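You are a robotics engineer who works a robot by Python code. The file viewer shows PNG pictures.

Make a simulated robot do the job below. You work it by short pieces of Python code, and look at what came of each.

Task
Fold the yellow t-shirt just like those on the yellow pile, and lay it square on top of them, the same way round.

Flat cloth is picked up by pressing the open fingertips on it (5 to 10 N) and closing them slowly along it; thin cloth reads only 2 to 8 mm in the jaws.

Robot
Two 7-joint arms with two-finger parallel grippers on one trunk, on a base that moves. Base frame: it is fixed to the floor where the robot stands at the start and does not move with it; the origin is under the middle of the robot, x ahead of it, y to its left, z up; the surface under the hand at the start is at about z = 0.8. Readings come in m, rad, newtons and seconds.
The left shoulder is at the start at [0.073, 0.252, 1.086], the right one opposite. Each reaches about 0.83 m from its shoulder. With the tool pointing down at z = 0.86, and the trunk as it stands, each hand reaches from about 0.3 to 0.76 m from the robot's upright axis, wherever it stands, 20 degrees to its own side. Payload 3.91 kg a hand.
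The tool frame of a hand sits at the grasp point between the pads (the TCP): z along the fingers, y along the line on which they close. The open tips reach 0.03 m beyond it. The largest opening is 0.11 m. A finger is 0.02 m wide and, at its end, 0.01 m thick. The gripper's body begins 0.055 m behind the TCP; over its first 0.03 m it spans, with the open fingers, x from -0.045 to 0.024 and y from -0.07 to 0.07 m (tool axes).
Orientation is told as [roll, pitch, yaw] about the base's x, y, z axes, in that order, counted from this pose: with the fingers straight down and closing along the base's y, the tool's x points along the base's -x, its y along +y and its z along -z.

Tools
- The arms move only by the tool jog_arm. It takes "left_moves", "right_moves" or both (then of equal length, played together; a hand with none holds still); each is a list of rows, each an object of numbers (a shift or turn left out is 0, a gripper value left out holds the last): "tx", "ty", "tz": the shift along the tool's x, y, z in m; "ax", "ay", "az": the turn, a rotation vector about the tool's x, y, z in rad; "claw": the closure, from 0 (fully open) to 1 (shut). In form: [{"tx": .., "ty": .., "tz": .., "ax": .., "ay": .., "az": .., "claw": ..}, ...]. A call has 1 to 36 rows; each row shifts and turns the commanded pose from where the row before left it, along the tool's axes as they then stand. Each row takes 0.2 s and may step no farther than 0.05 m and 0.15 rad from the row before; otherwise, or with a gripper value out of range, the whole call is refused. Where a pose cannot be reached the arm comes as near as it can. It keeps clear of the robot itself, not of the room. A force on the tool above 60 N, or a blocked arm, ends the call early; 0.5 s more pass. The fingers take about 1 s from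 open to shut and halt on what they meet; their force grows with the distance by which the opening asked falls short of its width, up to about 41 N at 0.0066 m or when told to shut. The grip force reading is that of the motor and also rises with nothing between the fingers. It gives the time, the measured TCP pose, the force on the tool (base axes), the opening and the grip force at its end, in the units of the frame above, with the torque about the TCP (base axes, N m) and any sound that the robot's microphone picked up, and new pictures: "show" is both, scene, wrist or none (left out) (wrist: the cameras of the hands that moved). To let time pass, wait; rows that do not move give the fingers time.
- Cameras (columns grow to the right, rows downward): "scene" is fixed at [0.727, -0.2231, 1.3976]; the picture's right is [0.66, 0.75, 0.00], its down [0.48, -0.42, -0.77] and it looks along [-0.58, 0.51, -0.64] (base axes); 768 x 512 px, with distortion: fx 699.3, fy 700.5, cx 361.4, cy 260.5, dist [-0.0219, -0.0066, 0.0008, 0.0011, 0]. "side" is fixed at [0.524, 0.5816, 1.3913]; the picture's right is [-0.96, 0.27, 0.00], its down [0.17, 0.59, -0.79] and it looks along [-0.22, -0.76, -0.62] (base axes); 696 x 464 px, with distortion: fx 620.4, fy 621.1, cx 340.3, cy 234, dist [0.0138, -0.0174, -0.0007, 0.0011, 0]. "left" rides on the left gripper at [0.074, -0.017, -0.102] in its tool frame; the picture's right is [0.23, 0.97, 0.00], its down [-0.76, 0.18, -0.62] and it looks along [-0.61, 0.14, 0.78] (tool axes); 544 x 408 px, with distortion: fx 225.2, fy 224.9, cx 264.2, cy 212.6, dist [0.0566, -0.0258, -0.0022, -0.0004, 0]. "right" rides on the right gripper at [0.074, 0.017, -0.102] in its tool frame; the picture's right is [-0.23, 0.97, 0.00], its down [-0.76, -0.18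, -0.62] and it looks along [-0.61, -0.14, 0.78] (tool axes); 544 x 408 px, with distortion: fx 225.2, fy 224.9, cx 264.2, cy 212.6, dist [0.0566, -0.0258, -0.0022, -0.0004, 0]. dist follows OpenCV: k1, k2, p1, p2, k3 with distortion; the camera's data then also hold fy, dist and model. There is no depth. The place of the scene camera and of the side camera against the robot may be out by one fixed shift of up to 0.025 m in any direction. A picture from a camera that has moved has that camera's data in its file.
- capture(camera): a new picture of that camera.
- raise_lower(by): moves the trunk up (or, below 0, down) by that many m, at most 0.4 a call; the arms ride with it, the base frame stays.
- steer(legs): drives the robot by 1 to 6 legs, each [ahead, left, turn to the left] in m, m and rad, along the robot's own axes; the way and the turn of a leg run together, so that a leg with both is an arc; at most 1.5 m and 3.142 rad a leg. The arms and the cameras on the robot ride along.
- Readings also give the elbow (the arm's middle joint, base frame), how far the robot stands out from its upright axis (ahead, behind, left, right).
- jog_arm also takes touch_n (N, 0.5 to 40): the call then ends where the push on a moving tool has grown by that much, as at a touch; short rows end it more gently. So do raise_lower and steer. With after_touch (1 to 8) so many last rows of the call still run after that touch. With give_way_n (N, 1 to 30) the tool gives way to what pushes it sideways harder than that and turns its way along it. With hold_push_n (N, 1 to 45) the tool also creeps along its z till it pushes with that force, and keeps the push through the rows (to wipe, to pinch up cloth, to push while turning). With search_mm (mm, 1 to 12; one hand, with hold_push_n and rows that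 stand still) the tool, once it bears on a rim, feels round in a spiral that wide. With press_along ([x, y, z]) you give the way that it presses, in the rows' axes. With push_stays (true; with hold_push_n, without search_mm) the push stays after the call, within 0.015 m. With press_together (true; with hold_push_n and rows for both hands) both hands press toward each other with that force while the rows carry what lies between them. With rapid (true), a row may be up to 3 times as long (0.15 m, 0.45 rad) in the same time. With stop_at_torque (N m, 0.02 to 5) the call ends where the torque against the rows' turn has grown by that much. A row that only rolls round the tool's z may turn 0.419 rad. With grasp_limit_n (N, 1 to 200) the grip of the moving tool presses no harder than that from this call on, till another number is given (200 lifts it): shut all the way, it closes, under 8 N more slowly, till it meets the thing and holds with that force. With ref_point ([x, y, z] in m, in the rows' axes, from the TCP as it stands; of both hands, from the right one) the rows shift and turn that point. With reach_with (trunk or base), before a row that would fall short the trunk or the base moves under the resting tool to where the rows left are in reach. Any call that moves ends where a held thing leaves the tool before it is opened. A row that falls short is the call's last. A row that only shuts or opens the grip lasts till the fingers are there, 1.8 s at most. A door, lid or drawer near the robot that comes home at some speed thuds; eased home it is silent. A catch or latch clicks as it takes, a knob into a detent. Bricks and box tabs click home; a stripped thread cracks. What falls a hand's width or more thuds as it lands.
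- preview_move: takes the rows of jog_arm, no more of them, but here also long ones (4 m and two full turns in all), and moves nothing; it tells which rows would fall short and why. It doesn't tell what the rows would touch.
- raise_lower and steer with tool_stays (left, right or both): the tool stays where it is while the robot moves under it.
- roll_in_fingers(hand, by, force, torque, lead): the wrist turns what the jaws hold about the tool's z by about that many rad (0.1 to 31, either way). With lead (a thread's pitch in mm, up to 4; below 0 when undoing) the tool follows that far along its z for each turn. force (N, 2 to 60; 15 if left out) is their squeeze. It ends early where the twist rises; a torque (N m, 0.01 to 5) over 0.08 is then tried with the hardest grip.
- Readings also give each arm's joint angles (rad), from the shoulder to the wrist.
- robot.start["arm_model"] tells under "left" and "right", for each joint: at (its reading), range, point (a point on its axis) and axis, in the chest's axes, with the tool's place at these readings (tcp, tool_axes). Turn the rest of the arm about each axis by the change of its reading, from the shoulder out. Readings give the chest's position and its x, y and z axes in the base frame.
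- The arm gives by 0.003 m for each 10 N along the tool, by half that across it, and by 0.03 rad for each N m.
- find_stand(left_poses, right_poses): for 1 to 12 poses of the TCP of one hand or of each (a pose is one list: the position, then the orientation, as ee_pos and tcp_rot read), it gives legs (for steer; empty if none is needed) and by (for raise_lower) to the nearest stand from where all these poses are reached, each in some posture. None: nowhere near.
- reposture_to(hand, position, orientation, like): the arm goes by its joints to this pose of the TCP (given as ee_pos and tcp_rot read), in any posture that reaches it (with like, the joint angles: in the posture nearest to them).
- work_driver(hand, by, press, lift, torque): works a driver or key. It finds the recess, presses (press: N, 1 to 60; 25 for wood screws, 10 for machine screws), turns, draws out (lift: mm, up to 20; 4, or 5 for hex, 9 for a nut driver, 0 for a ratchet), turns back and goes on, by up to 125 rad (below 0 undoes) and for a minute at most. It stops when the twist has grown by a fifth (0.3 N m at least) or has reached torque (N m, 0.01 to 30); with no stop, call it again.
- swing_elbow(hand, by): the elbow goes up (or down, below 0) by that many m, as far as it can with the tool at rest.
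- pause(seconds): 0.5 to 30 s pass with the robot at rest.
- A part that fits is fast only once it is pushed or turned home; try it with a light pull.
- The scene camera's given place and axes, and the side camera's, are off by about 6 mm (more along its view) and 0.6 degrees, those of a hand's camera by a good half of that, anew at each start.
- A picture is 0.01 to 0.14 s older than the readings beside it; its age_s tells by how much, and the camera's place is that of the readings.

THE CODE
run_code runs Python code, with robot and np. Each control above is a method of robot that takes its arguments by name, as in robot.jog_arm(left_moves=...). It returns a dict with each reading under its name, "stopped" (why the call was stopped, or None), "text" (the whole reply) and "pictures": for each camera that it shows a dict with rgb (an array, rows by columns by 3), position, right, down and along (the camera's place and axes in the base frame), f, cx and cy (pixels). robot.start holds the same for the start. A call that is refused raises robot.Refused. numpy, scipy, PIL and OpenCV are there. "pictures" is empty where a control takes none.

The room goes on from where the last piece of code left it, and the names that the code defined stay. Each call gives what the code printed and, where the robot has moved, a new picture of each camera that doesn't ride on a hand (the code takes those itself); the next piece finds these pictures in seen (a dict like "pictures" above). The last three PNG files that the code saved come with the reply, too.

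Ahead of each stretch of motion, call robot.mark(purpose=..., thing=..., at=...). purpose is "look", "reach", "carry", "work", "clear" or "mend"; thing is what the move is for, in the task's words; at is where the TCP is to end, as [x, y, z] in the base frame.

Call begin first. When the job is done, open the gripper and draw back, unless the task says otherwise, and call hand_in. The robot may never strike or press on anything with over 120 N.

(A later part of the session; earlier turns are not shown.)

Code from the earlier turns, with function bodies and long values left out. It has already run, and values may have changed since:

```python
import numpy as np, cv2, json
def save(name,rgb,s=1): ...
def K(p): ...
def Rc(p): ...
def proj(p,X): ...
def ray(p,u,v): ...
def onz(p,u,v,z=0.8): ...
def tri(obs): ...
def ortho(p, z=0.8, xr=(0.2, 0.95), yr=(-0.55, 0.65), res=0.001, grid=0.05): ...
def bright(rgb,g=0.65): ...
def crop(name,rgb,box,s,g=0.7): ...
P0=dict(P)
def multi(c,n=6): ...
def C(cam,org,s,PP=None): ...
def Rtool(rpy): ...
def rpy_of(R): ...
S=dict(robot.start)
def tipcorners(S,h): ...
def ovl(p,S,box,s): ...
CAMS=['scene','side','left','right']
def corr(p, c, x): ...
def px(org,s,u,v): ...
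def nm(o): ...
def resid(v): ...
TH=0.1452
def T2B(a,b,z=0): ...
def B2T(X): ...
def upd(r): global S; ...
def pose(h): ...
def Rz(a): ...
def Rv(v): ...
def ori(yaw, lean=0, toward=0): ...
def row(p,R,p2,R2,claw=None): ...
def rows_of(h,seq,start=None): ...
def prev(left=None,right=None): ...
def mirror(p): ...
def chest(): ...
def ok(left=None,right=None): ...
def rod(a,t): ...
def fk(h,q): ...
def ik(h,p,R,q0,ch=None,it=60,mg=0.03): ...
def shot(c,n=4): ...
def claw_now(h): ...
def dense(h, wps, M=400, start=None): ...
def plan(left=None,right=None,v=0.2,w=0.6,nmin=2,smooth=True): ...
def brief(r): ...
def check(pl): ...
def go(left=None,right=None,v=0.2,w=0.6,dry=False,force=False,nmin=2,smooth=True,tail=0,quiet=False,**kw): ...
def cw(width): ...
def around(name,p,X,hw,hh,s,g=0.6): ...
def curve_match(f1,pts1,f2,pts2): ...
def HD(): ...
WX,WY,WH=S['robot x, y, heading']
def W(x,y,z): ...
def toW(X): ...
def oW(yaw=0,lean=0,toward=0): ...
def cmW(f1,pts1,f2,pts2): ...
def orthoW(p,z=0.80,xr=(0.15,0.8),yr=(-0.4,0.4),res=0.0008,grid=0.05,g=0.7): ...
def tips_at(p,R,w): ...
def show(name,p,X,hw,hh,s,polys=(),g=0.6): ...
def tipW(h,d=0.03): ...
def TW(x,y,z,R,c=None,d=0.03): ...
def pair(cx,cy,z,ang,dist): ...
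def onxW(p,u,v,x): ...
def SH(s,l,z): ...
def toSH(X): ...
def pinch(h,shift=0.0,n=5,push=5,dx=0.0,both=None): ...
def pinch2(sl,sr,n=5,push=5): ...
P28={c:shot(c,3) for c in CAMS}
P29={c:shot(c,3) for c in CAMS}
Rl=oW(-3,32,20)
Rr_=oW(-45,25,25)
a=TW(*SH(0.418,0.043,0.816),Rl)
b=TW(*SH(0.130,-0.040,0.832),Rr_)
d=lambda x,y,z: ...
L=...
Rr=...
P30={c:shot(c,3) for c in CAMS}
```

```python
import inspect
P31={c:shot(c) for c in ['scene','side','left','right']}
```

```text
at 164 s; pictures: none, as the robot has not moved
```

```python
save('a.png',np.hstack([orthoW(P31[c],0.805,(0.2,0.8),(-0.17,0.23),0.0008) for c in ['side','left','right']]))
save('b.png',bright(P31['side']['rgb'],0.7),1.8)
save('c.png',np.hstack([bright(P31['left']['rgb'],0.7),bright(P31['right']['rgb'],0.7)]),1.5)
```

```text
at 164 s; pictures: a.png, b.png, c.png
```

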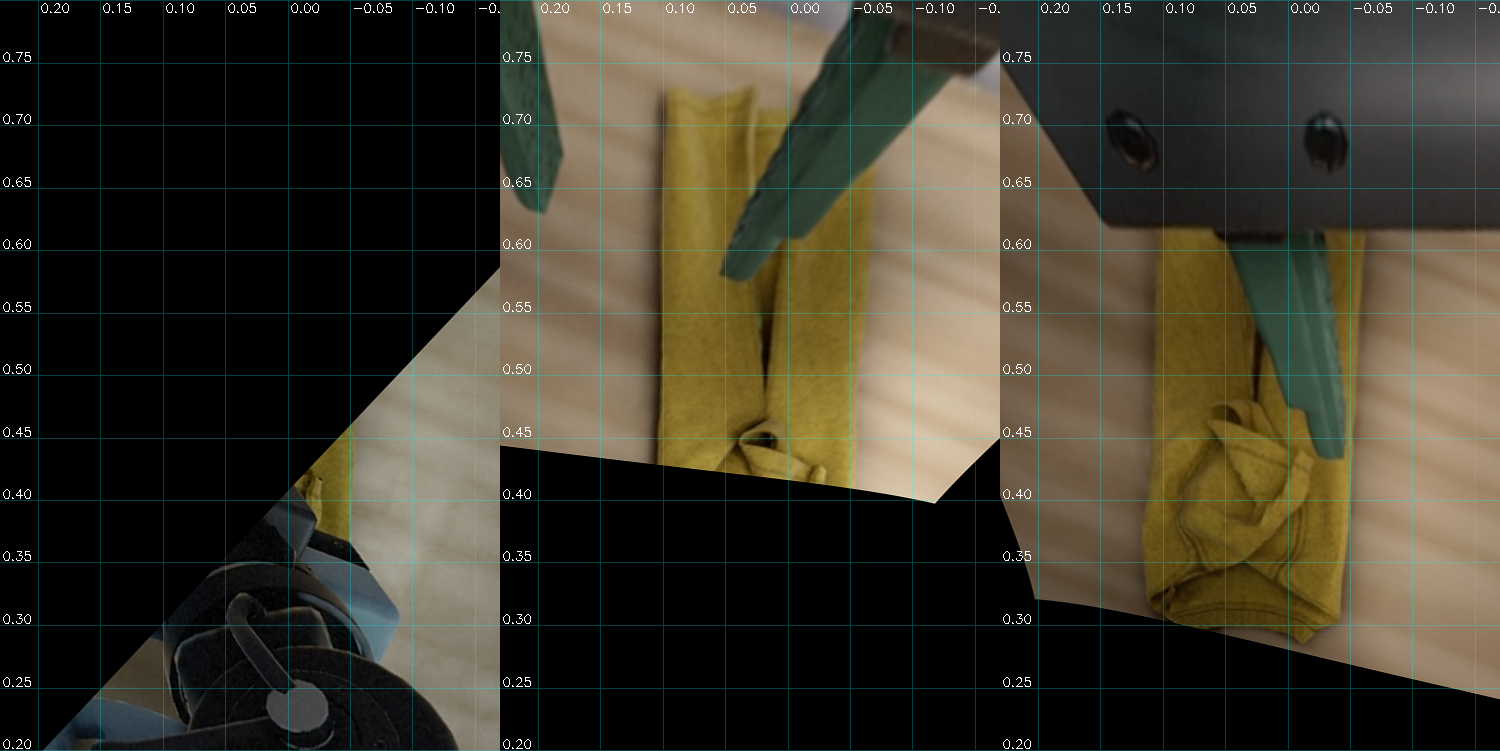

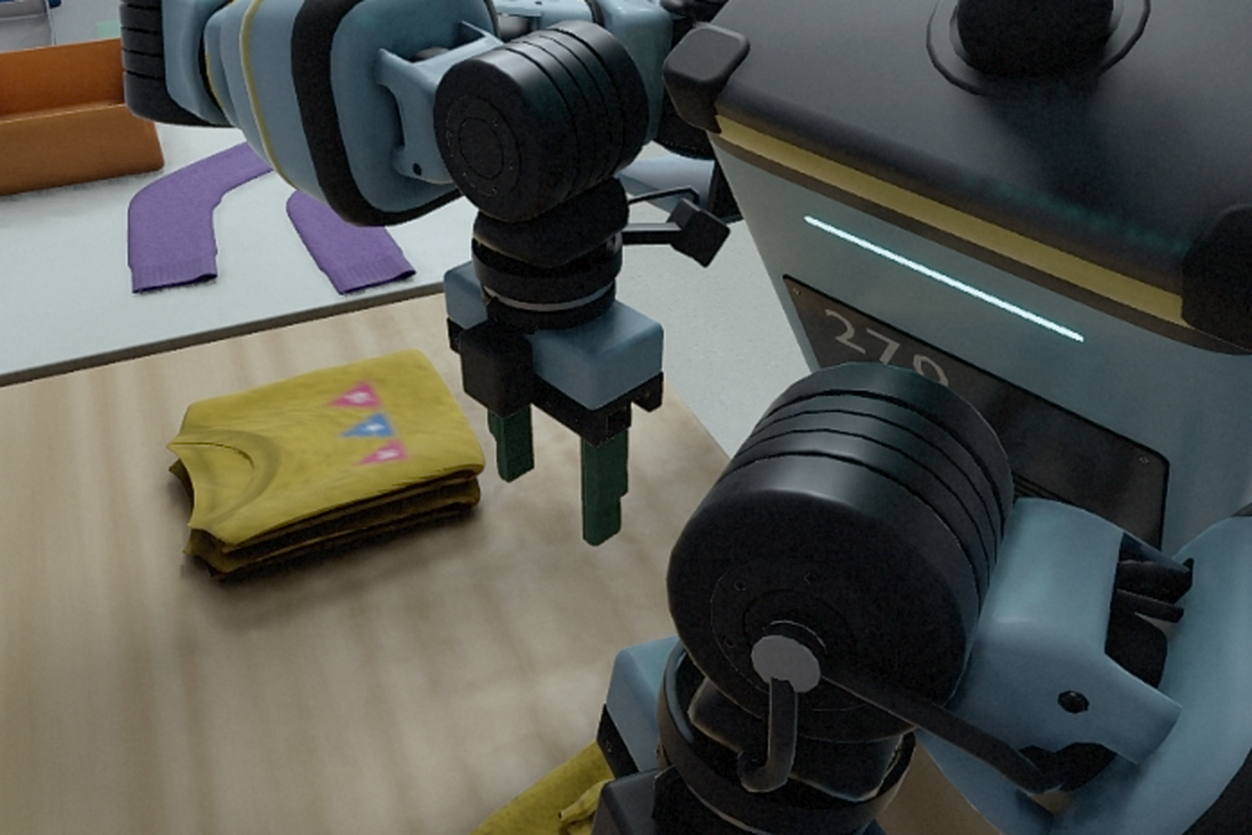

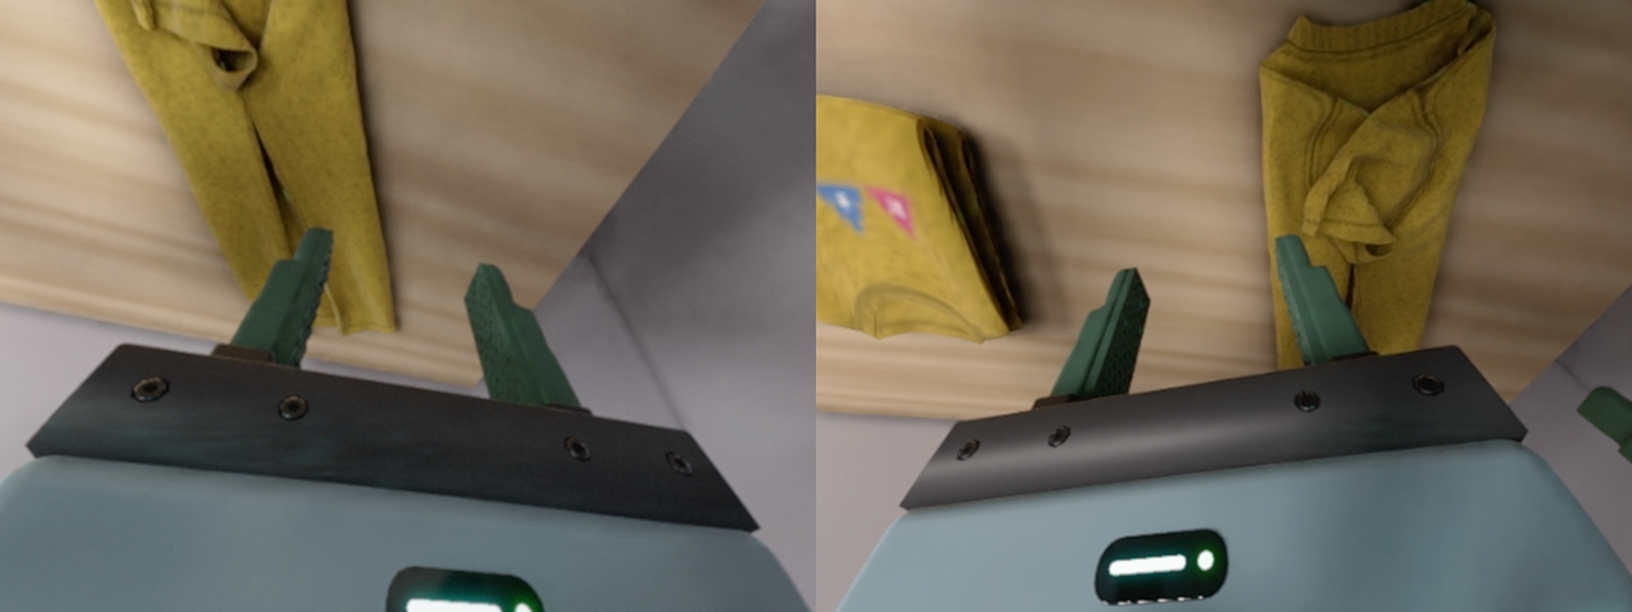

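```python
for k in ['trunk travel left (down, up)','robot x, y, heading','stands out','chest position','chest axes']: print(k,S[k],robot.start.get(k))
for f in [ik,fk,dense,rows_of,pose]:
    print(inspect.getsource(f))
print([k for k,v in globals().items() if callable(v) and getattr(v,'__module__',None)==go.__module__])
for h in ['left','right']: print(h,S[h+'_joint angles'],[j['range'] for j in robot.start['arm_model'][h]['joints']] if 'joints' in robot.start['arm_model'][h] else robot.start['arm_model'][h])
save('a.png',bright(P31['scene']['rgb'],0.7),1.6)
save('b.png',bright(P0['scene']['rgb'],0.7),1.6)
m=show('c.png',P31['right'],W(0.40,0.04,0.81),110,100,5)
```

```text
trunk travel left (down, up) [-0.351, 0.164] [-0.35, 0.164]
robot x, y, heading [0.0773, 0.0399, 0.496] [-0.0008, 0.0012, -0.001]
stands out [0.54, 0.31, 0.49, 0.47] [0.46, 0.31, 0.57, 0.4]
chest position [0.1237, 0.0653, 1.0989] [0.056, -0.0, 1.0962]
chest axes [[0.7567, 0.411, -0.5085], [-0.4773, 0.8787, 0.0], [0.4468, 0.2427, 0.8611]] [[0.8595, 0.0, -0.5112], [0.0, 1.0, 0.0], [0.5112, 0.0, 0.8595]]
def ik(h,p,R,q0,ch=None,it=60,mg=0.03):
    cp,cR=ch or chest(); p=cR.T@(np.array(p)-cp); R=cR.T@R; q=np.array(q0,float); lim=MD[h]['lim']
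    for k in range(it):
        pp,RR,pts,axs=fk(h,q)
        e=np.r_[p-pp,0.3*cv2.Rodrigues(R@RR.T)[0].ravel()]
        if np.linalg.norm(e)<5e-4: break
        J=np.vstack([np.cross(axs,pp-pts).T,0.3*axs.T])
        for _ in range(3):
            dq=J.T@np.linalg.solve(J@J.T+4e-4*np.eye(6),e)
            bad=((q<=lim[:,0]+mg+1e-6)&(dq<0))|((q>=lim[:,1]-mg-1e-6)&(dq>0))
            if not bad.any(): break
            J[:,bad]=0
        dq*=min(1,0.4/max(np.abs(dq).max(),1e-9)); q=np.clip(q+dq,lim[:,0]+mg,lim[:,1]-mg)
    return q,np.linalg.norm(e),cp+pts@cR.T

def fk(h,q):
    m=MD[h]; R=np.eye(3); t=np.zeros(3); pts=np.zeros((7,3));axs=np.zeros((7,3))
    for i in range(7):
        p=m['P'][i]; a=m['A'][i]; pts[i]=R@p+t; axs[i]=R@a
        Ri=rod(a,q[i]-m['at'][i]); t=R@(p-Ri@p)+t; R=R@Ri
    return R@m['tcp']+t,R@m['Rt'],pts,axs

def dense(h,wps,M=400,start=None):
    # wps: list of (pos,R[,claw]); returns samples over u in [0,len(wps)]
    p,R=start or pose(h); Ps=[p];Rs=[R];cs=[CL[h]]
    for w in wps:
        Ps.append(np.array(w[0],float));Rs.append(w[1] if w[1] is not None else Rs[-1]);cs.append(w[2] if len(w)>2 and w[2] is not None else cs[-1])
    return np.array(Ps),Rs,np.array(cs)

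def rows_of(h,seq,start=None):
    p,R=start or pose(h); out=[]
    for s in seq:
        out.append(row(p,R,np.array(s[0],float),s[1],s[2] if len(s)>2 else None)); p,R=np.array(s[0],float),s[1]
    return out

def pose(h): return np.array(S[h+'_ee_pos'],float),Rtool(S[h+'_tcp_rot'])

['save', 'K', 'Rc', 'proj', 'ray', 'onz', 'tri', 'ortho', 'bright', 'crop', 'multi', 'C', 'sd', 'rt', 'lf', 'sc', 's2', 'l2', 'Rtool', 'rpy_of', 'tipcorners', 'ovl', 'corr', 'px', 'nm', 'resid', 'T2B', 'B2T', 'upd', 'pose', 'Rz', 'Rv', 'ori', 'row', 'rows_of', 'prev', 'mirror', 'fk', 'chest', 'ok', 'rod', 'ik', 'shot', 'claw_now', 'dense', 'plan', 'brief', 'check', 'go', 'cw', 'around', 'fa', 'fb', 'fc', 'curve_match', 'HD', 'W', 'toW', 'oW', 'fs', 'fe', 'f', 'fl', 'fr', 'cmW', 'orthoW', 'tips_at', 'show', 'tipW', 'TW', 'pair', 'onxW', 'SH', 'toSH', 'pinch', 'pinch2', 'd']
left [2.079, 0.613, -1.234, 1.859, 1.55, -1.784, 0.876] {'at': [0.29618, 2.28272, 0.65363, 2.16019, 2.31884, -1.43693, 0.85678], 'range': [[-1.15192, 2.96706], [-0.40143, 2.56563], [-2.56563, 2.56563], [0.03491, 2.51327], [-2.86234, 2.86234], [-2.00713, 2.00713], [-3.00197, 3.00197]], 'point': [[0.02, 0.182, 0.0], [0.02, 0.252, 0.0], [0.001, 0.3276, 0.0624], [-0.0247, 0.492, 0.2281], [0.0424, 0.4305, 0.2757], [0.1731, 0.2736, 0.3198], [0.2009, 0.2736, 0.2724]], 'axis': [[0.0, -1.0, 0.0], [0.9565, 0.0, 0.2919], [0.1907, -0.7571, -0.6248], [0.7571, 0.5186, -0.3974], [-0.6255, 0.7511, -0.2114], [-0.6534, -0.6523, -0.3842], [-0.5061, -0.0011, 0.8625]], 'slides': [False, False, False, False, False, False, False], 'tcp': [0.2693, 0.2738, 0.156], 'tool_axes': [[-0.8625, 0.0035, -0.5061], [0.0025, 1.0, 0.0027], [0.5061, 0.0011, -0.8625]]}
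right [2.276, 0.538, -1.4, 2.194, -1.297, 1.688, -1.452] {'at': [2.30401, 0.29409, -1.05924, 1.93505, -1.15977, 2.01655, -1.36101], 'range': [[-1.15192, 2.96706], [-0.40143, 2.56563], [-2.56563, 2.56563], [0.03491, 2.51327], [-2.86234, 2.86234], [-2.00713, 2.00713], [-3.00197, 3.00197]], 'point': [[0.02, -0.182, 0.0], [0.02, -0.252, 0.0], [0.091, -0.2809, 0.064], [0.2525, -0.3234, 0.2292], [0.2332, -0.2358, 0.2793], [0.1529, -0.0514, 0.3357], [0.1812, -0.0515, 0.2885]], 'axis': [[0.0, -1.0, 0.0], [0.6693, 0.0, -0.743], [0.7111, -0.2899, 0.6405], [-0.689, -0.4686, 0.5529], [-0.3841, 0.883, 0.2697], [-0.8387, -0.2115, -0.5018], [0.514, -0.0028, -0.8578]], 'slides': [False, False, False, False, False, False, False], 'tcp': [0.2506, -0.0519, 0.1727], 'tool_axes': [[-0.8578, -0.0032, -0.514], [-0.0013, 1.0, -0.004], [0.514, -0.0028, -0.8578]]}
at 164 s; pictures: a.png, b.png, c.png
```

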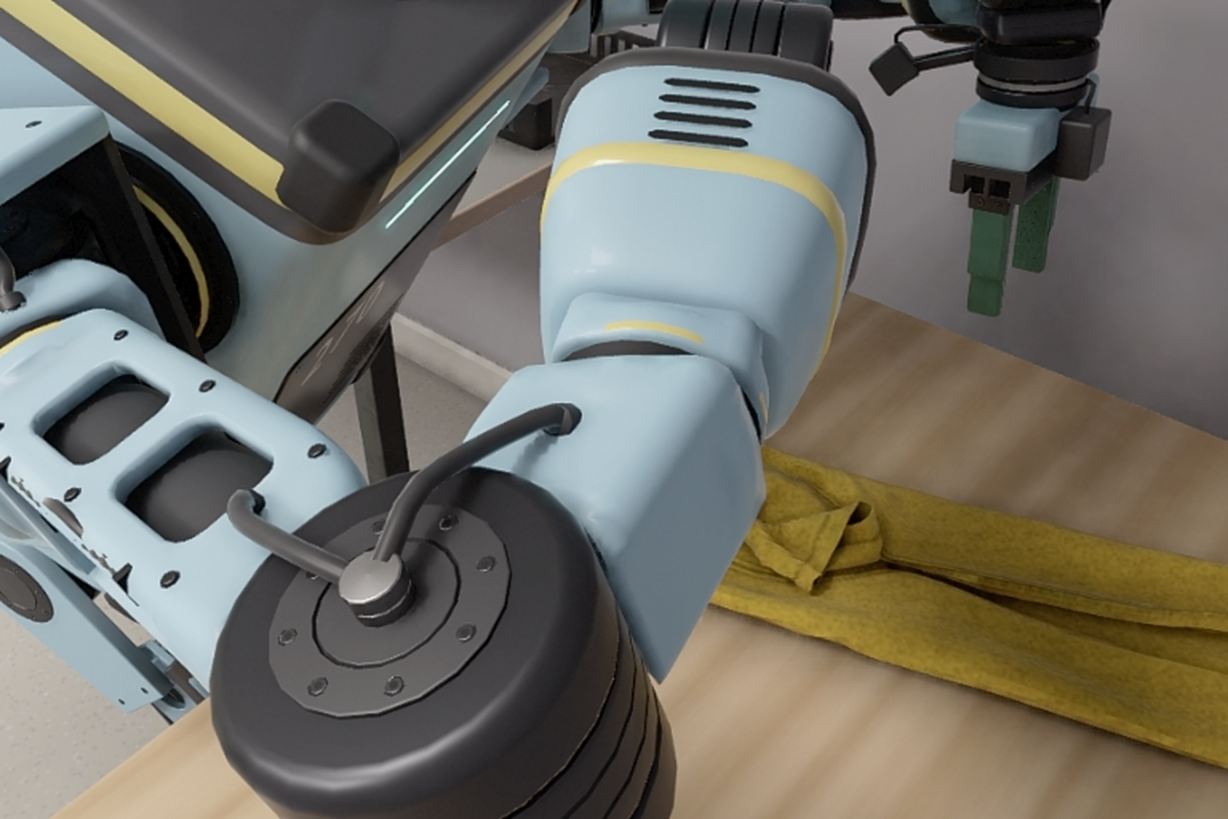

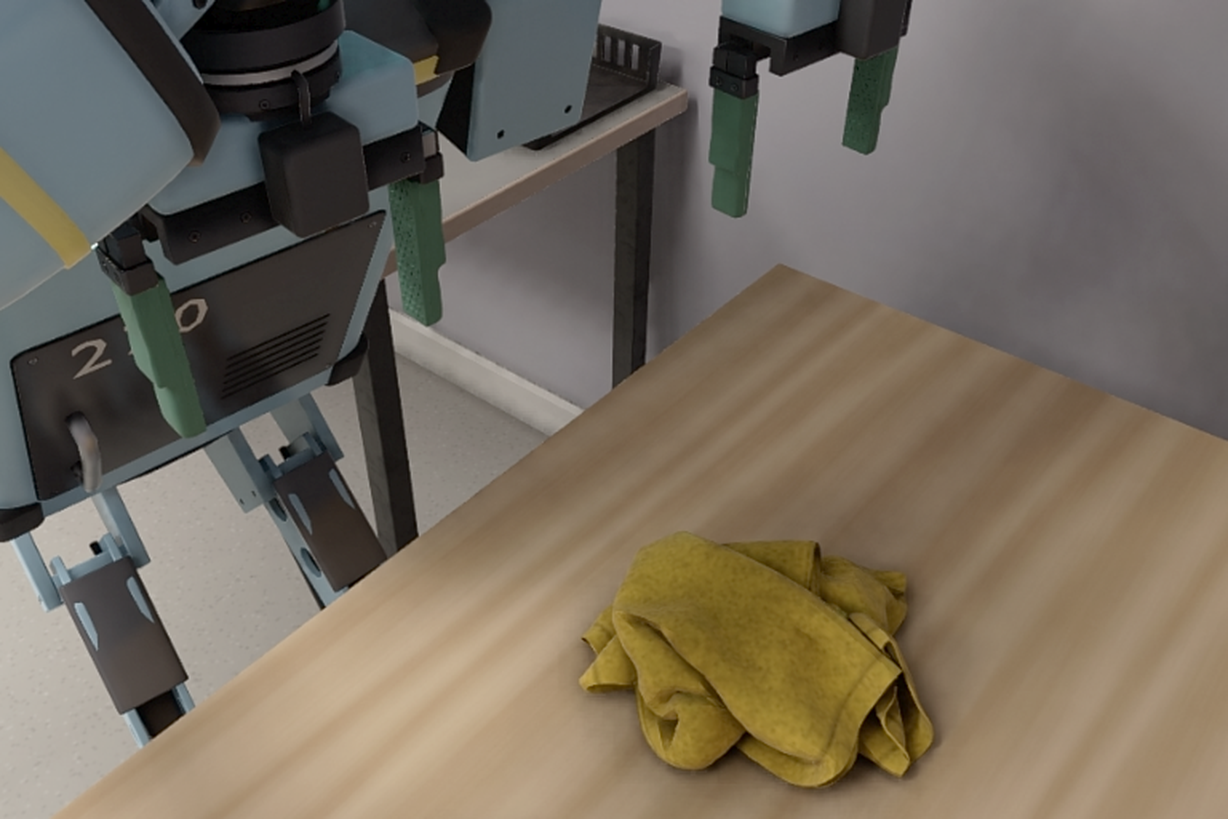

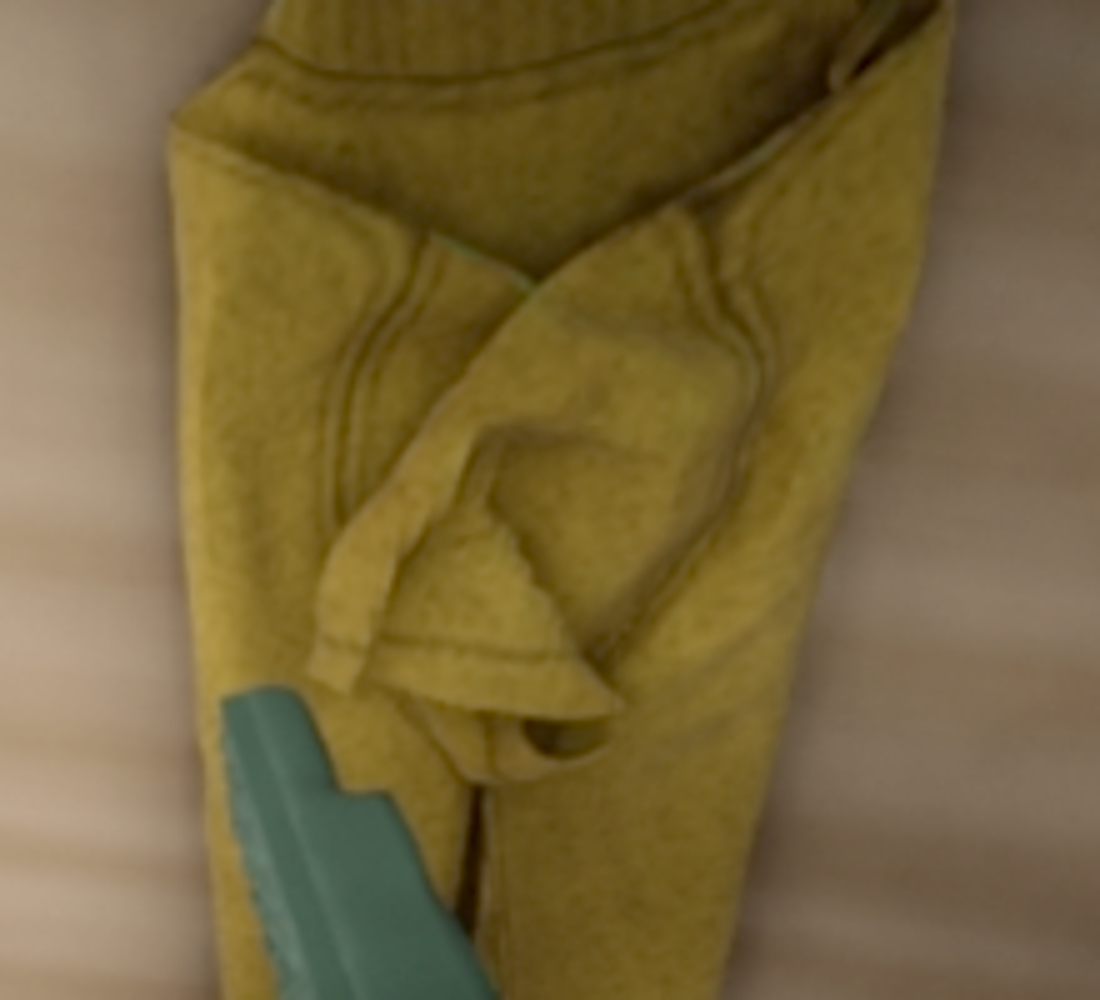

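```python
ms=show('a.png',P31['scene'],W(0.45,0.03,0.82),80,60,7)
ml=show('b.png',P31['left'],W(0.45,0.03,0.82),60,45,9)
mr=show('c.png',P31['right'],W(0.45,0.03,0.82),60,45,9)
```

```text
at 164 s; pictures: a.png, b.png, c.png
```

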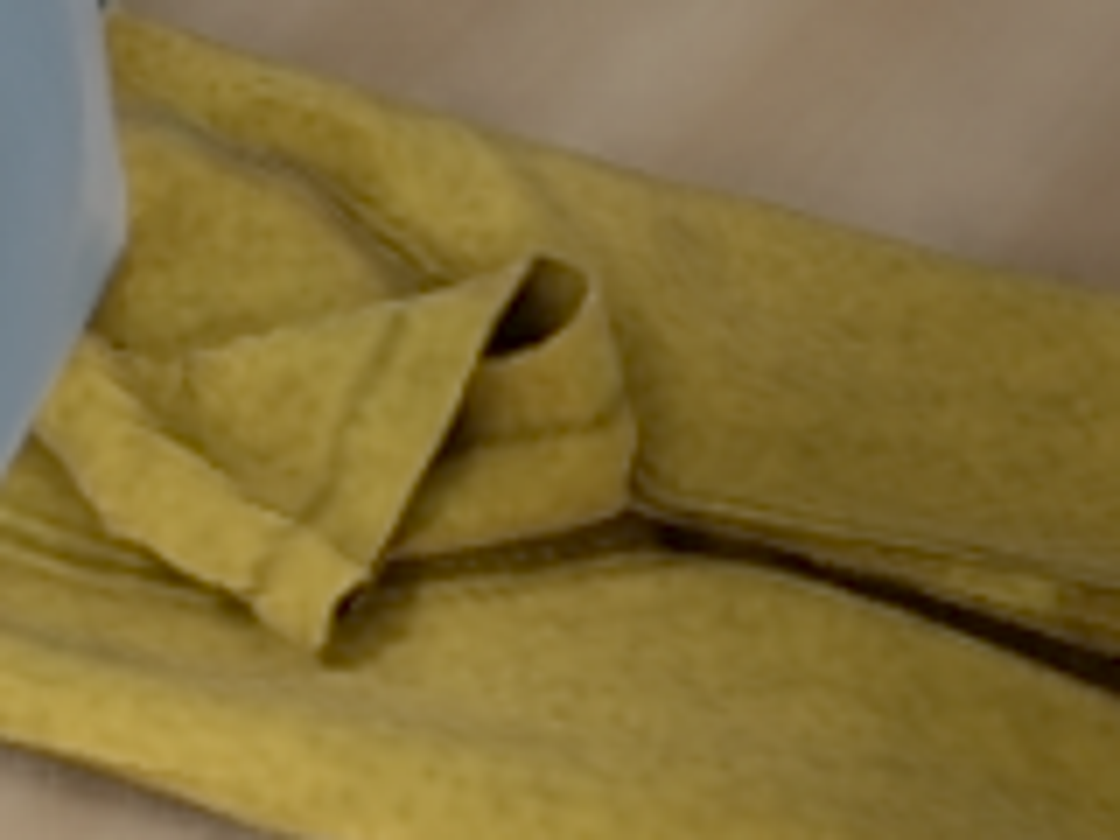

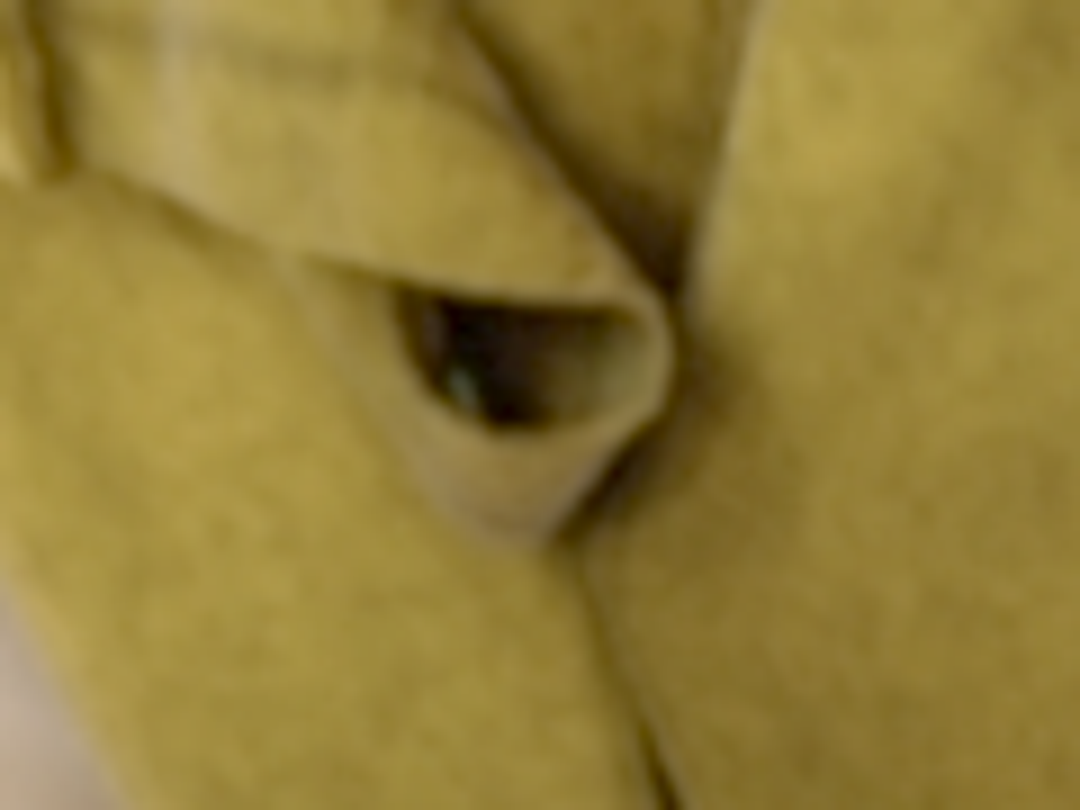

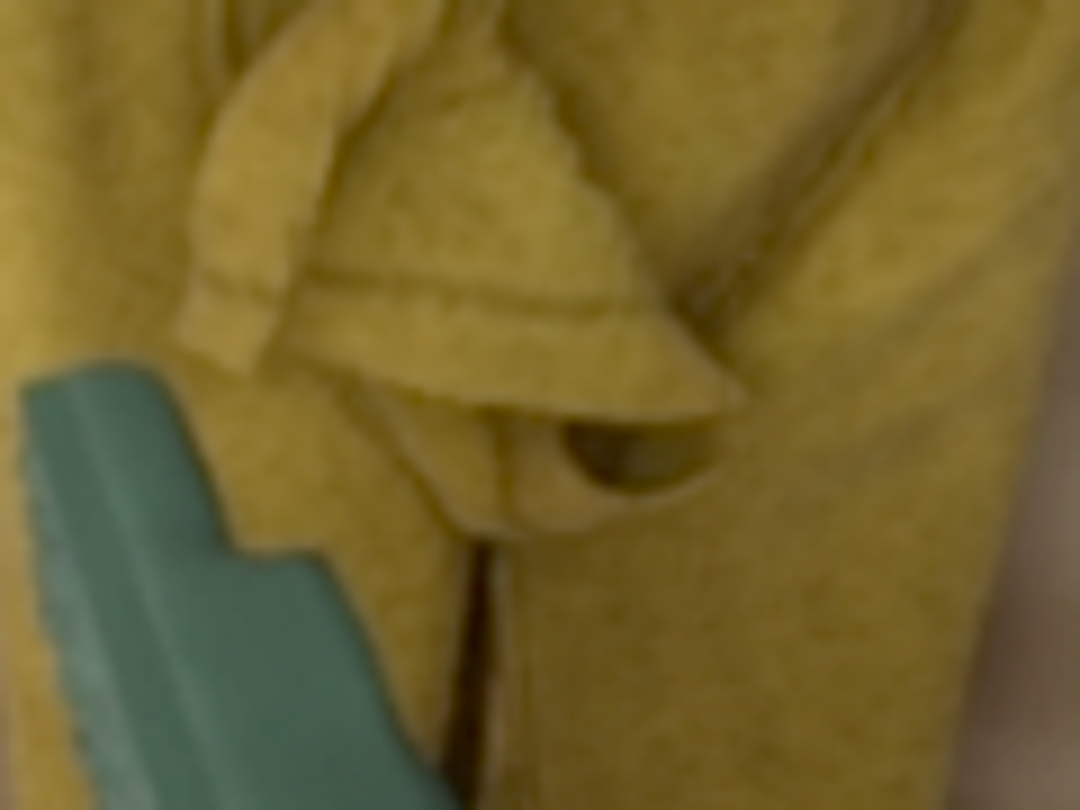

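```python
for nm_,obs in dict(apex=[ms(535,258),ml(630,295),mr(745,400)],rimfar=[ms(590,290),ml(660,400),mr(720,460)],base=[ms(635,505),ml(545,545),mr(485,535)],tip=[ms(322,660),ml(15,185),mr(180,340)],tip2=[ms(368,575),ml(70,165),mr(258,368)]).items():
    X,r=tri(obs); print(nm_,np.round(toW(X),4),r)
def reach(h,x,y,z,R,dx=0):
    p=TW(x-dx,y,z,R)[0]
    q,e,pts=ik(h,p,R,S[h+'_joint angles'],it=150)
    return round(e,4),np.round(q,2),np.round(toW(pts[5]),3),np.round(toW(pts[3]),3)
for dx in [0,0.03,0.06]:
  for lean in [10,20,30]:
    print('hem dx',dx,'lean',lean)
    print('  L',reach('left',0.705,0.075,0.80,oW(-90-3,lean,-93),dx))
    print('  R',reach('right',0.70,-0.035,0.80,oW(90-3-180,lean,87),dx))
    print('  L2',reach('left',0.705,0.075,0.80,oW(87,lean,-93),dx))
    print('  R2',reach('right',0.70,-0.035,0.80,oW(87,lean,87),dx))
```

```text
apex [0.4413 0.0491 0.8377] [0.0018 0.0008 0.002 ]
rimfar [0.4505 0.0474 0.8357] [0.0019 0.0014 0.0027]
base [0.4645 0.0208 0.8187] [0.0026 0.002  0.0039]
tip [ 0.4259 -0.0224  0.8131] [0.0037 0.0017 0.0022]
tip2 [ 0.4278 -0.0116  0.8213] [0.0016 0.0019 0.003 ]
hem dx 0 lean 10
  L (np.float64(0.0126), array([ 1.96, -0.08, -1.35,  0.3 ,  1.47, -1.43, -1.27]), array([0.693, 0.116, 1.017]), array([0.39 , 0.164, 1.056]))
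  R (np.float64(0.0127), array([ 1.99, -0.24, -1.52,  0.07, -1.49,  1.39, -1.22]), array([ 0.684, -0.077,  1.017]), array([ 0.394, -0.178,  1.05 ]))
  L2 (np.float64(0.0128), array([ 1.94, -0.08, -1.26,  0.3 ,  1.38, -1.45,  1.87]), array([0.693, 0.116, 1.017]), array([0.391, 0.164, 1.058]))
  R2 (np.float64(0.2271), array([ 2.42,  0.23, -2.17,  1.39, -1.75,  0.57, -2.97]), array([ 0.551, -0.047,  1.058]), array([ 0.369, -0.221,  1.236]))
hem dx 0 lean 20
  L (np.float64(0.0083), array([ 1.95, -0.07, -1.25,  0.19,  1.56, -1.4 , -1.42]), array([0.699, 0.152, 1.007]), array([0.397, 0.2  , 1.047]))
  R (np.float64(0.0032), array([ 1.96, -0.13, -1.45,  0.19, -1.4 ,  1.33, -1.26]), array([ 0.692, -0.111,  1.007]), array([ 0.394, -0.179,  1.046]))
  L2 (np.float64(0.0084), array([ 1.94, -0.08, -1.19,  0.19,  1.51, -1.41,  1.73]), array([0.699, 0.151, 1.007]), array([0.397, 0.2  , 1.047]))
  R2 (np.float64(0.1513), array([ 2.45,  0.11, -2.54,  1.5 , -1.63,  0.25, -2.97]), array([ 0.542, -0.105,  0.966]), array([ 0.392, -0.272,  1.178]))
hem dx 0 lean 30
  L (np.float64(0.0078), array([ 1.92, -0.02, -1.17,  0.19,  1.67, -1.39, -1.5 ]), array([0.702, 0.186, 0.991]), array([0.398, 0.218, 1.038]))
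  R (np.float64(0.0003), array([ 1.91,  0.01, -1.39,  0.37, -1.31,  1.27, -1.26]), array([ 0.694, -0.145,  0.991]), array([ 0.399, -0.225,  1.031]))
  L2 (np.float64(0.0079), array([ 1.91, -0.02, -1.14,  0.19,  1.64, -1.39,  1.64]), array([0.702, 0.186, 0.992]), array([0.398, 0.218, 1.038]))
  R2 (np.float64(0.1445), array([ 2.42,  0.18, -2.54,  1.5 , -1.68,  0.08, -2.97]), array([ 0.547, -0.132,  0.953]), array([ 0.393, -0.294,  1.166]))
hem dx 0.03 lean 10
  L (np.float64(0.0002), array([ 1.92,  0.07, -1.37,  0.63,  1.47, -1.45, -1.09]), array([0.677, 0.113, 1.017]), array([0.399, 0.247, 1.035]))
  R (np.float64(0.0002), array([ 1.98,  0.01, -1.54,  0.62, -1.53,  1.37, -0.92]), array([ 0.668, -0.073,  1.017]), array([ 0.401, -0.225,  1.047]))
  L2 (np.float64(0.0001), array([ 1.9 ,  0.06, -1.28,  0.63,  1.38, -1.48,  2.05]), array([0.677, 0.113, 1.017]), array([0.398, 0.245, 1.029]))
  R2 (np.float64(0.1963), array([ 2.61,  0.15, -2.54,  1.46, -1.54,  0.45, -2.97]), array([ 0.554, -0.107,  1.038]), array([ 0.386, -0.335,  1.16 ]))
hem dx 0.03 lean 20
  L (np.float64(0.0002), array([ 1.88,  0.15, -1.29,  0.69,  1.56, -1.4 , -1.15]), array([0.679, 0.15 , 1.007]), array([0.396, 0.274, 1.022]))
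  R (np.float64(0.0004), array([ 1.94,  0.13, -1.48,  0.75, -1.45,  1.28, -0.95]), array([ 0.666, -0.11 ,  1.007]), array([ 0.4  , -0.265,  1.035]))
  L2 (np.float64(0.0002), array([ 1.86,  0.14, -1.23,  0.69,  1.5 , -1.42,  1.99]), array([0.679, 0.15 , 1.007]), array([0.396, 0.272, 1.018]))
  R2 (np.float64(0.1363), array([ 2.48,  0.12, -2.54,  1.57, -1.62,  0.25, -2.97]), array([ 0.528, -0.105,  0.969]), array([ 0.389, -0.276,  1.186]))
hem dx 0.03 lean 30
  L (np.float64(0.0003), array([ 1.83,  0.2 , -1.21,  0.7 ,  1.66, -1.36, -1.24]), array([0.68 , 0.185, 0.99 ]), array([0.392, 0.292, 1.009]))
  R (np.float64(0.0002), array([ 1.88,  0.21, -1.42,  0.82, -1.36,  1.19, -1.02]), array([ 0.664, -0.145,  0.991]), array([ 0.395, -0.293,  1.02 ]))
  L2 (np.float64(0.0001), array([ 1.82,  0.2 , -1.18,  0.69,  1.63, -1.37,  1.9 ]), array([0.681, 0.185, 0.99 ]), array([0.391, 0.291, 1.006]))
  R2 (np.float64(0.1296), array([ 2.44,  0.2 , -2.54,  1.57, -1.68,  0.09, -2.97]), array([ 0.532, -0.133,  0.957]), array([ 0.39 , -0.299,  1.174]))
hem dx 0.06 lean 10
  L (np.float64(0.0002), array([ 1.89,  0.21, -1.38,  0.94,  1.46, -1.46, -0.92]), array([0.647, 0.113, 1.017]), array([0.395, 0.292, 1.025]))
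  R (np.float64(0.0), array([ 1.97,  0.14, -1.56,  0.93, -1.55,  1.36, -0.75]), array([ 0.638, -0.073,  1.017]), array([ 0.401, -0.269,  1.045]))
  L2 (np.float64(0.0001), array([ 1.86,  0.2 , -1.29,  0.94,  1.38, -1.5 ,  2.22]), array([0.647, 0.113, 1.017]), array([0.394, 0.289, 1.015]))
  R2 (np.float64(0.1657), array([ 2.62,  0.16, -2.54,  1.55, -1.53,  0.48, -2.97]), array([ 0.53 , -0.104,  1.022]), array([ 0.386, -0.342,  1.154]))
hem dx 0.06 lean 20
  L (np.float64(0.0003), array([ 1.84,  0.28, -1.3 ,  0.98,  1.54, -1.39, -0.99]), array([0.649, 0.15 , 1.007]), array([0.388, 0.316, 1.011]))
  R (np.float64(0.0003), array([ 1.93,  0.25, -1.5 ,  1.02, -1.48,  1.25, -0.79]), array([ 0.636, -0.11 ,  1.007]), array([ 0.396, -0.303,  1.033]))
  L2 (np.float64(0.0), array([ 1.81,  0.27, -1.24,  0.97,  1.49, -1.42,  2.15]), array([0.649, 0.15 , 1.007]), array([0.387, 0.313, 1.004]))
  R2 (np.float64(0.1215), array([ 2.5 ,  0.13, -2.54,  1.64, -1.61,  0.26, -2.97]), array([ 0.513, -0.106,  0.973]), array([ 0.386, -0.279,  1.195]))
hem dx 0.06 lean 30
  L (np.float64(0.0), array([ 1.78,  0.33, -1.23,  0.98,  1.65, -1.33, -1.08]), array([0.651, 0.185, 0.99 ]), array([0.38 , 0.333, 0.996]))
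  R (np.float64(0.0002), array([ 1.87,  0.32, -1.44,  1.07, -1.39,  1.15, -0.88]), array([ 0.634, -0.145,  0.991]), array([ 0.388, -0.329,  1.017]))
  L2 (np.float64(0.0004), array([ 1.77,  0.32, -1.19,  0.98,  1.61, -1.35,  2.06]), array([0.651, 0.185, 0.991]), array([0.379, 0.332, 0.992]))
  R2 (np.float64(0.0865), array([ 2.34,  0.21, -2.54,  1.26, -2.83, -0.5 , -1.83]), array([ 0.599, -0.169,  0.95 ]), array([ 0.397, -0.302,  1.141]))
at 164 s; pictures: none, as the robot has not moved
```

```python
AX=-3.3
def oF(side,lat=20,fwd=0,ax=AX,yaw=-90,frame=None):
    # jaws close along the strip's axis; fingers point inward by lat and outward (along the axis) by fwd
    a=np.radians(ax)+(WH if frame is None else frame)
    u=np.array([np.cos(a),np.sin(a),0]); n=np.array([-np.sin(a),np.cos(a),0])
    R=ori(np.degrees(a)+yaw,lat,np.degrees(a)+(-90 if side=='left' else 90))
    return Rv(-n*np.radians(fwd))@R
def P6(wp): return [float(x) for x in np.r_[wp[0],rpy_of(wp[1])]]
print(oF('left',20,20)[:,2], np.cos(WH),np.sin(WH), rpy_of(oF('left')))
hemL=TW(0.705,0.072,0.80,oF('left')); hemR=TW(0.70,-0.038,0.80,oF('right'))
for name,L,R_ in [('hem',[hemL],[hemR])]+[('near%d'%f_,[TW(0.305,0.095,0.80,oF('left',20,f_))],[TW(0.30,-0.015,0.80,oF('right',20,f_))]) for f_ in (0,15,30)]+[('both%d'%f_,[hemL,TW(0.305,0.095,0.80,oF('left',20,f_))],[hemR,TW(0.30,-0.015,0.80,oF('right',20,f_))]) for f_ in (0,15)]:
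    r=robot.find_stand(left_poses=[P6(x) for x in L],right_poses=[P6(x) for x in R_]); print(name,r['text'] if isinstance(r,dict) else r)
for f_ in (0,15,30):
  for dx in (0,-0.04):
    print(f_,dx,reach('left',0.305,0.095,0.80,oF('left',20,f_),dx)); print('    ',reach('right',0.30,-0.015,0.80,oF('right',20,f_),dx))
```

```text
[ 0.4362 -0.1732 -0.883 ] 0.879493238279787 0.4759113823183197 [-0.     -0.3491 -1.1324]
hem legs: [[0.15, 0.0, 0.0]]
by: 0.1
near0 legs: []
by: 0.0
near15 legs: []
by: 0.1
near30 legs: []
by: 0.1
both0 legs: None
by: None
both15 legs: None
by: None
0 0 (np.float64(0.0), array([ 1.62,  0.82, -1.41,  2.48,  1.22, -1.35, -0.03]), array([0.309, 0.17 , 1.007]), array([0.29 , 0.477, 0.977]))
     (np.float64(0.0), array([ 1.91,  0.52, -1.71,  2.4 , -2.  ,  1.22,  0.42]), array([ 0.296, -0.09 ,  1.007]), array([ 0.368, -0.39 ,  1.025]))
0 -0.04 (np.float64(0.0), array([ 1.64,  0.81, -1.38,  2.35,  1.29, -1.34, -0.14]), array([0.349, 0.17 , 1.007]), array([0.296, 0.473, 0.982]))
     (np.float64(0.0), array([ 1.92,  0.54, -1.68,  2.28, -1.92,  1.18,  0.27]), array([ 0.336, -0.09 ,  1.007]), array([ 0.366, -0.396,  1.03 ]))
15 0 (np.float64(0.0394), array([ 1.92,  0.77, -1.81,  2.48,  0.95, -1.15,  0.13]), array([0.297, 0.159, 0.989]), array([0.323, 0.463, 1.035]))
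     (np.float64(0.0097), array([ 1.91,  0.42, -1.8 ,  2.48, -2.32,  1.38,  0.58]), array([ 0.25 , -0.08 ,  0.998]), array([ 0.379, -0.359,  1.02 ]))
15 -0.04 (np.float64(0.0082), array([ 1.72,  0.84, -1.55,  2.48,  0.95, -1.26, -0.01]), array([0.305, 0.171, 0.998]), array([0.297, 0.479, 0.997]))
     (np.float64(0.0001), array([ 1.86,  0.5 , -1.7 ,  2.42, -2.29,  1.36,  0.42]), array([ 0.282, -0.087,  1.   ]), array([ 0.367, -0.384,  1.009]))
30 0 (np.float64(0.0715), array([ 2.03,  0.62, -2.11,  2.48,  0.48, -1.14,  0.44]), array([0.269, 0.147, 0.949]), array([0.353, 0.425, 1.051]))
     (np.float64(0.0286), array([ 1.9 ,  0.24, -1.95,  2.48, -2.61,  1.6 ,  0.72]), array([ 0.208, -0.059,  0.97 ]), array([ 0.391, -0.304,  1.011]))
30 -0.04 (np.float64(0.0415), array([ 1.92,  0.76, -1.92,  2.48,  0.55, -1.15,  0.22]), array([0.286, 0.162, 0.964]), array([0.323, 0.462, 1.03 ]))
     (np.float64(0.0068), array([ 1.8 ,  0.41, -1.8 ,  2.48, -2.64,  1.56,  0.5 ]), array([ 0.237, -0.079,  0.977]), array([ 0.37 , -0.357,  0.986]))
at 164 s; pictures: scene, side
```

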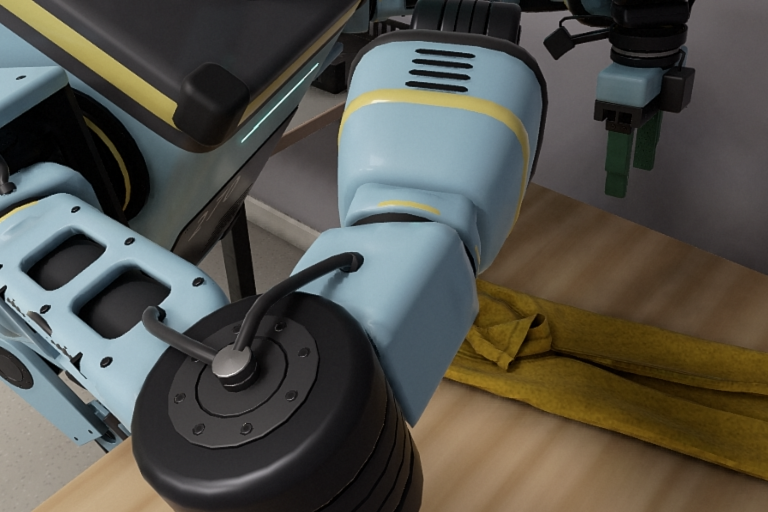

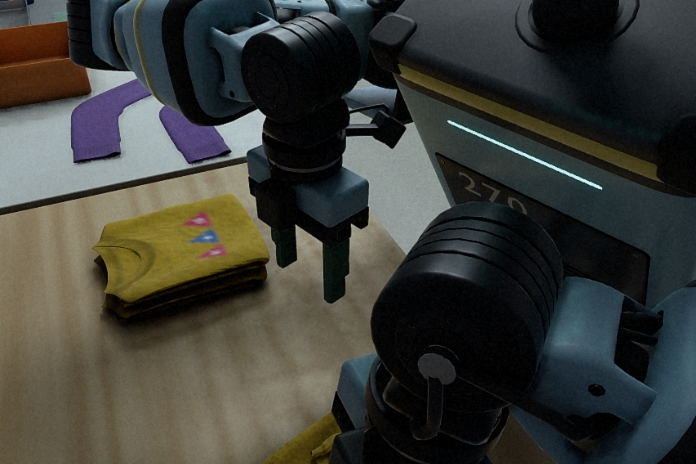

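```python
PO=np.array([0.462,-0.149]); PA=np.radians(10.5); PU=np.array([np.cos(PA),np.sin(PA)]); PN=np.array([-np.sin(PA),np.cos(PA)])
def PL(u,l,z): q=PO+u*PU+l*PN; return np.array([q[0],q[1],z])
def toPL(X): d=np.array(X[:2])-PO; return np.array([d@PU,d@PN,X[2]])
def oP(side,lat=20,fwd=0,yaw=-90,ax=0): return oF(side,lat,fwd,ax,yaw,PA)
def TP(u,l,z,R,c=None,d=0.03): return (PL(u,l,z)-d*R[:,2],R,c)
def emul(wp,bx,by,bh):
    x0,y0,h0=S['robot x, y, heading']; M=Rz(h0-bh)
    return (M@(wp[0]-[bx,by,0])+[x0,y0,0],M@wp[1])+tuple(wp[2:])
def pv(L,R_):
    r=robot.preview_move(left_moves=rows_of('left',L),right_moves=rows_of('right',R_)); return r
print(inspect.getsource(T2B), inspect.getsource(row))
def laypath(side,lat=20):
    l=0.055 if side=='left' else -0.055
    return [TP(0.0,l,1.06,oP(side,lat,10)),TP(0.04,l,1.02,oP(side,lat,0)),TP(0.13,l,0.96,oP(side,lat,-15)),TP(0.185,l,0.85,oP(side,lat,-25))]
for (a,b,hd) in [(0.12,0.042,-20),(0.12,0.042,-10),(0.12,0.042,0),(0.15,0.04,-10),(0.12,0.0,-10),(0.15,0.03,0)]:
    bx,by=T2B(a,b,0)[:2]; bh=TH+np.radians(hd)
    L=[TW(0.45,0.08,1.0,oF('left'))]+[emul(w,bx,by,bh) for w in laypath('left')]
    R_=[TW(0.45,-0.06,1.0,oF('right'))]+[emul(w,bx,by,bh) for w in laypath('right')]
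    r=pv(L,R_); print((a,b,hd),r['text'],'\n')
```

```text
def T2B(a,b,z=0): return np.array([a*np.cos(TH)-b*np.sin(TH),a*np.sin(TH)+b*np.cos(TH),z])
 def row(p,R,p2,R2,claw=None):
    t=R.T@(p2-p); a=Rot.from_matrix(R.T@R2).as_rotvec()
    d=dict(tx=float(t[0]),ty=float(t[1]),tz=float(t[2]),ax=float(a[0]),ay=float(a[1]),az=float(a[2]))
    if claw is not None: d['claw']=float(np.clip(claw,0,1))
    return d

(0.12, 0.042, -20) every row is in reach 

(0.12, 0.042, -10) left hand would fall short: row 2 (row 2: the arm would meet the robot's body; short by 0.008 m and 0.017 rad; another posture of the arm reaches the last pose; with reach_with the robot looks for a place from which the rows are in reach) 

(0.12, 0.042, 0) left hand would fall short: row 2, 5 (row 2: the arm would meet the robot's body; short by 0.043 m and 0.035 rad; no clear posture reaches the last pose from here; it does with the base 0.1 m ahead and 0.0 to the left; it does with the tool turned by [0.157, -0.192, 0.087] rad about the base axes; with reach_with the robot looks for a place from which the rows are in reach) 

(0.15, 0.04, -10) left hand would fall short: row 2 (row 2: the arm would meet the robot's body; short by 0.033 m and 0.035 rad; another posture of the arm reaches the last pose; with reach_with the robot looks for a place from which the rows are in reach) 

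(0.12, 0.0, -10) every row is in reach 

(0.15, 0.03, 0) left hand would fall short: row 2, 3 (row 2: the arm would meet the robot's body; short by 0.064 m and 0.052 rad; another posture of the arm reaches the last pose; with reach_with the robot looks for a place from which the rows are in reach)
at 164 s; pictures: scene, side
```

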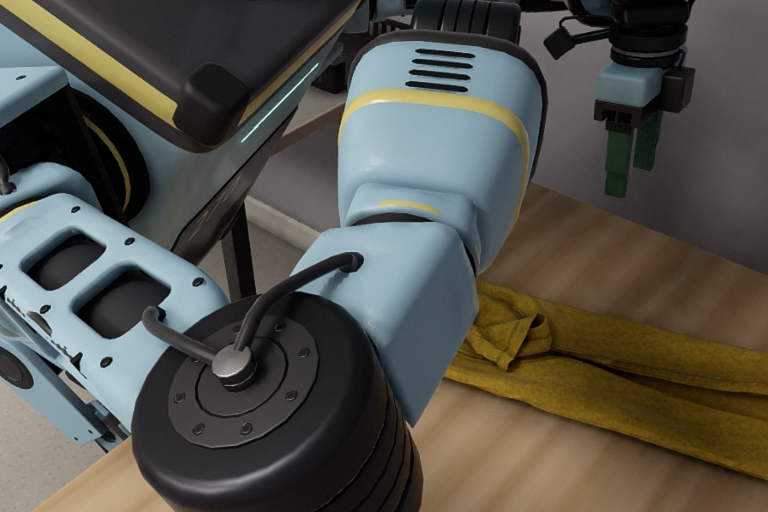

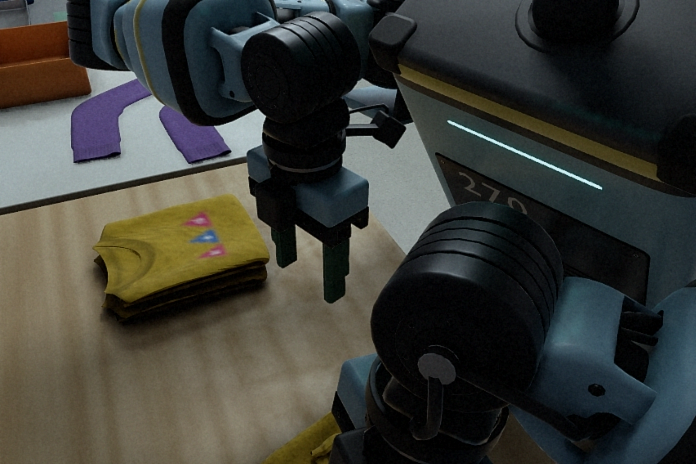

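```python
def eW(wp,dx): 
    b=W(dx,0,0); return emul(wp,b[0],b[1],WH)
for dx in (0.0,-0.04,-0.06):
  for (ll,lr) in ((20,20),(12,28)):
    for f_ in (15,25):
        L=[TW(0.45,0.09,0.97,oF('left',ll)),eW(TW(0.315,0.095,0.81,oF('left',ll,f_)),dx)]
        R_=[TW(0.45,-0.03,0.97,oF('right',lr)),eW(TW(0.31,-0.015,0.81,oF('right',lr,f_)),dx)]
        print(dx,ll,lr,f_,pv(L,R_)['text'][:260])
for dx in (0.03,0.04,0.05):
    L=[TW(0.6,0.09,0.9,oF('left')),eW(TW(0.715,0.072,0.80,oF('left',20,-3)),dx)]
    R_=[TW(0.6,-0.05,0.9,oF('right')),eW(TW(0.705,-0.038,0.80,oF('right',20,-3)),dx)]
    print('hem',dx,pv(L,R_)['text'][:300])
```

```text
0.0 20 20 15 left hand would fall short: row 2 (row 2: joint 4 at its end (1 is at the shoulder); short by 0.05 m and 0.07 rad; the last pose is in reach with the trunk moved by 0.1 m; with reach_with the robot looks for a place from which the rows are in reach)
0.0 20 20 25 left hand would fall short: row 2 (row 2: joint 4 at its end (1 is at the shoulder); short by 0.08 m and 0.157 rad; the last pose is in reach with the trunk moved by 0.1 m; with reach_with the robot looks for a place from which the rows are in reach)
right han
0.0 12 28 15 left hand would fall short: row 2 (row 2: joint 4 at its end (1 is at the shoulder); short by 0.041 m and 0.052 rad; the last pose is in reach with the trunk moved by 0.05 m; with reach_with the robot looks for a place from which the rows are in reach)
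right h
0.0 12 28 25 left hand would fall short: row 2 (row 2: joint 4 at its end (1 is at the shoulder); short by 0.072 m and 0.14 rad; the last pose is in reach with the trunk moved by 0.1 m; with reach_with the robot looks for a place from which the rows are in reach)
right han
-0.04 20 20 15 every row is in reach
-0.04 20 20 25 left hand would fall short: row 2 (row 2: joint 4 at its end (1 is at the shoulder); short by 0.037 m and 0.087 rad; the last pose is in reach with the trunk moved by 0.05 m; with reach_with the robot looks for a place from which the rows are in reach)
-0.04 12 28 15 every row is in reach
-0.04 12 28 25 left hand would fall short: row 2 (row 2: joint 4 at its end (1 is at the shoulder); short by 0.031 m and 0.07 rad; the last pose is in reach with the trunk moved by 0.05 m; with reach_with the robot looks for a place from which the rows are in reach)
-0.06 20 20 15 every row is in reach
-0.06 20 20 25 left hand would fall short: row 2 (row 2: joint 4 at its end (1 is at the shoulder); short by 0.009 m and 0.017 rad; the last pose is in reach with the trunk moved by 0.05 m; with reach_with the robot looks for a place from which the rows are in reach)
-0.06 12 28 15 every row is in reach
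-0.06 12 28 25 every row is in reach
hem 0.03 every row is in reach
hem 0.04 every row is in reach
hem 0.05 every row is in reach
at 164 s; pictures: scene, side
```

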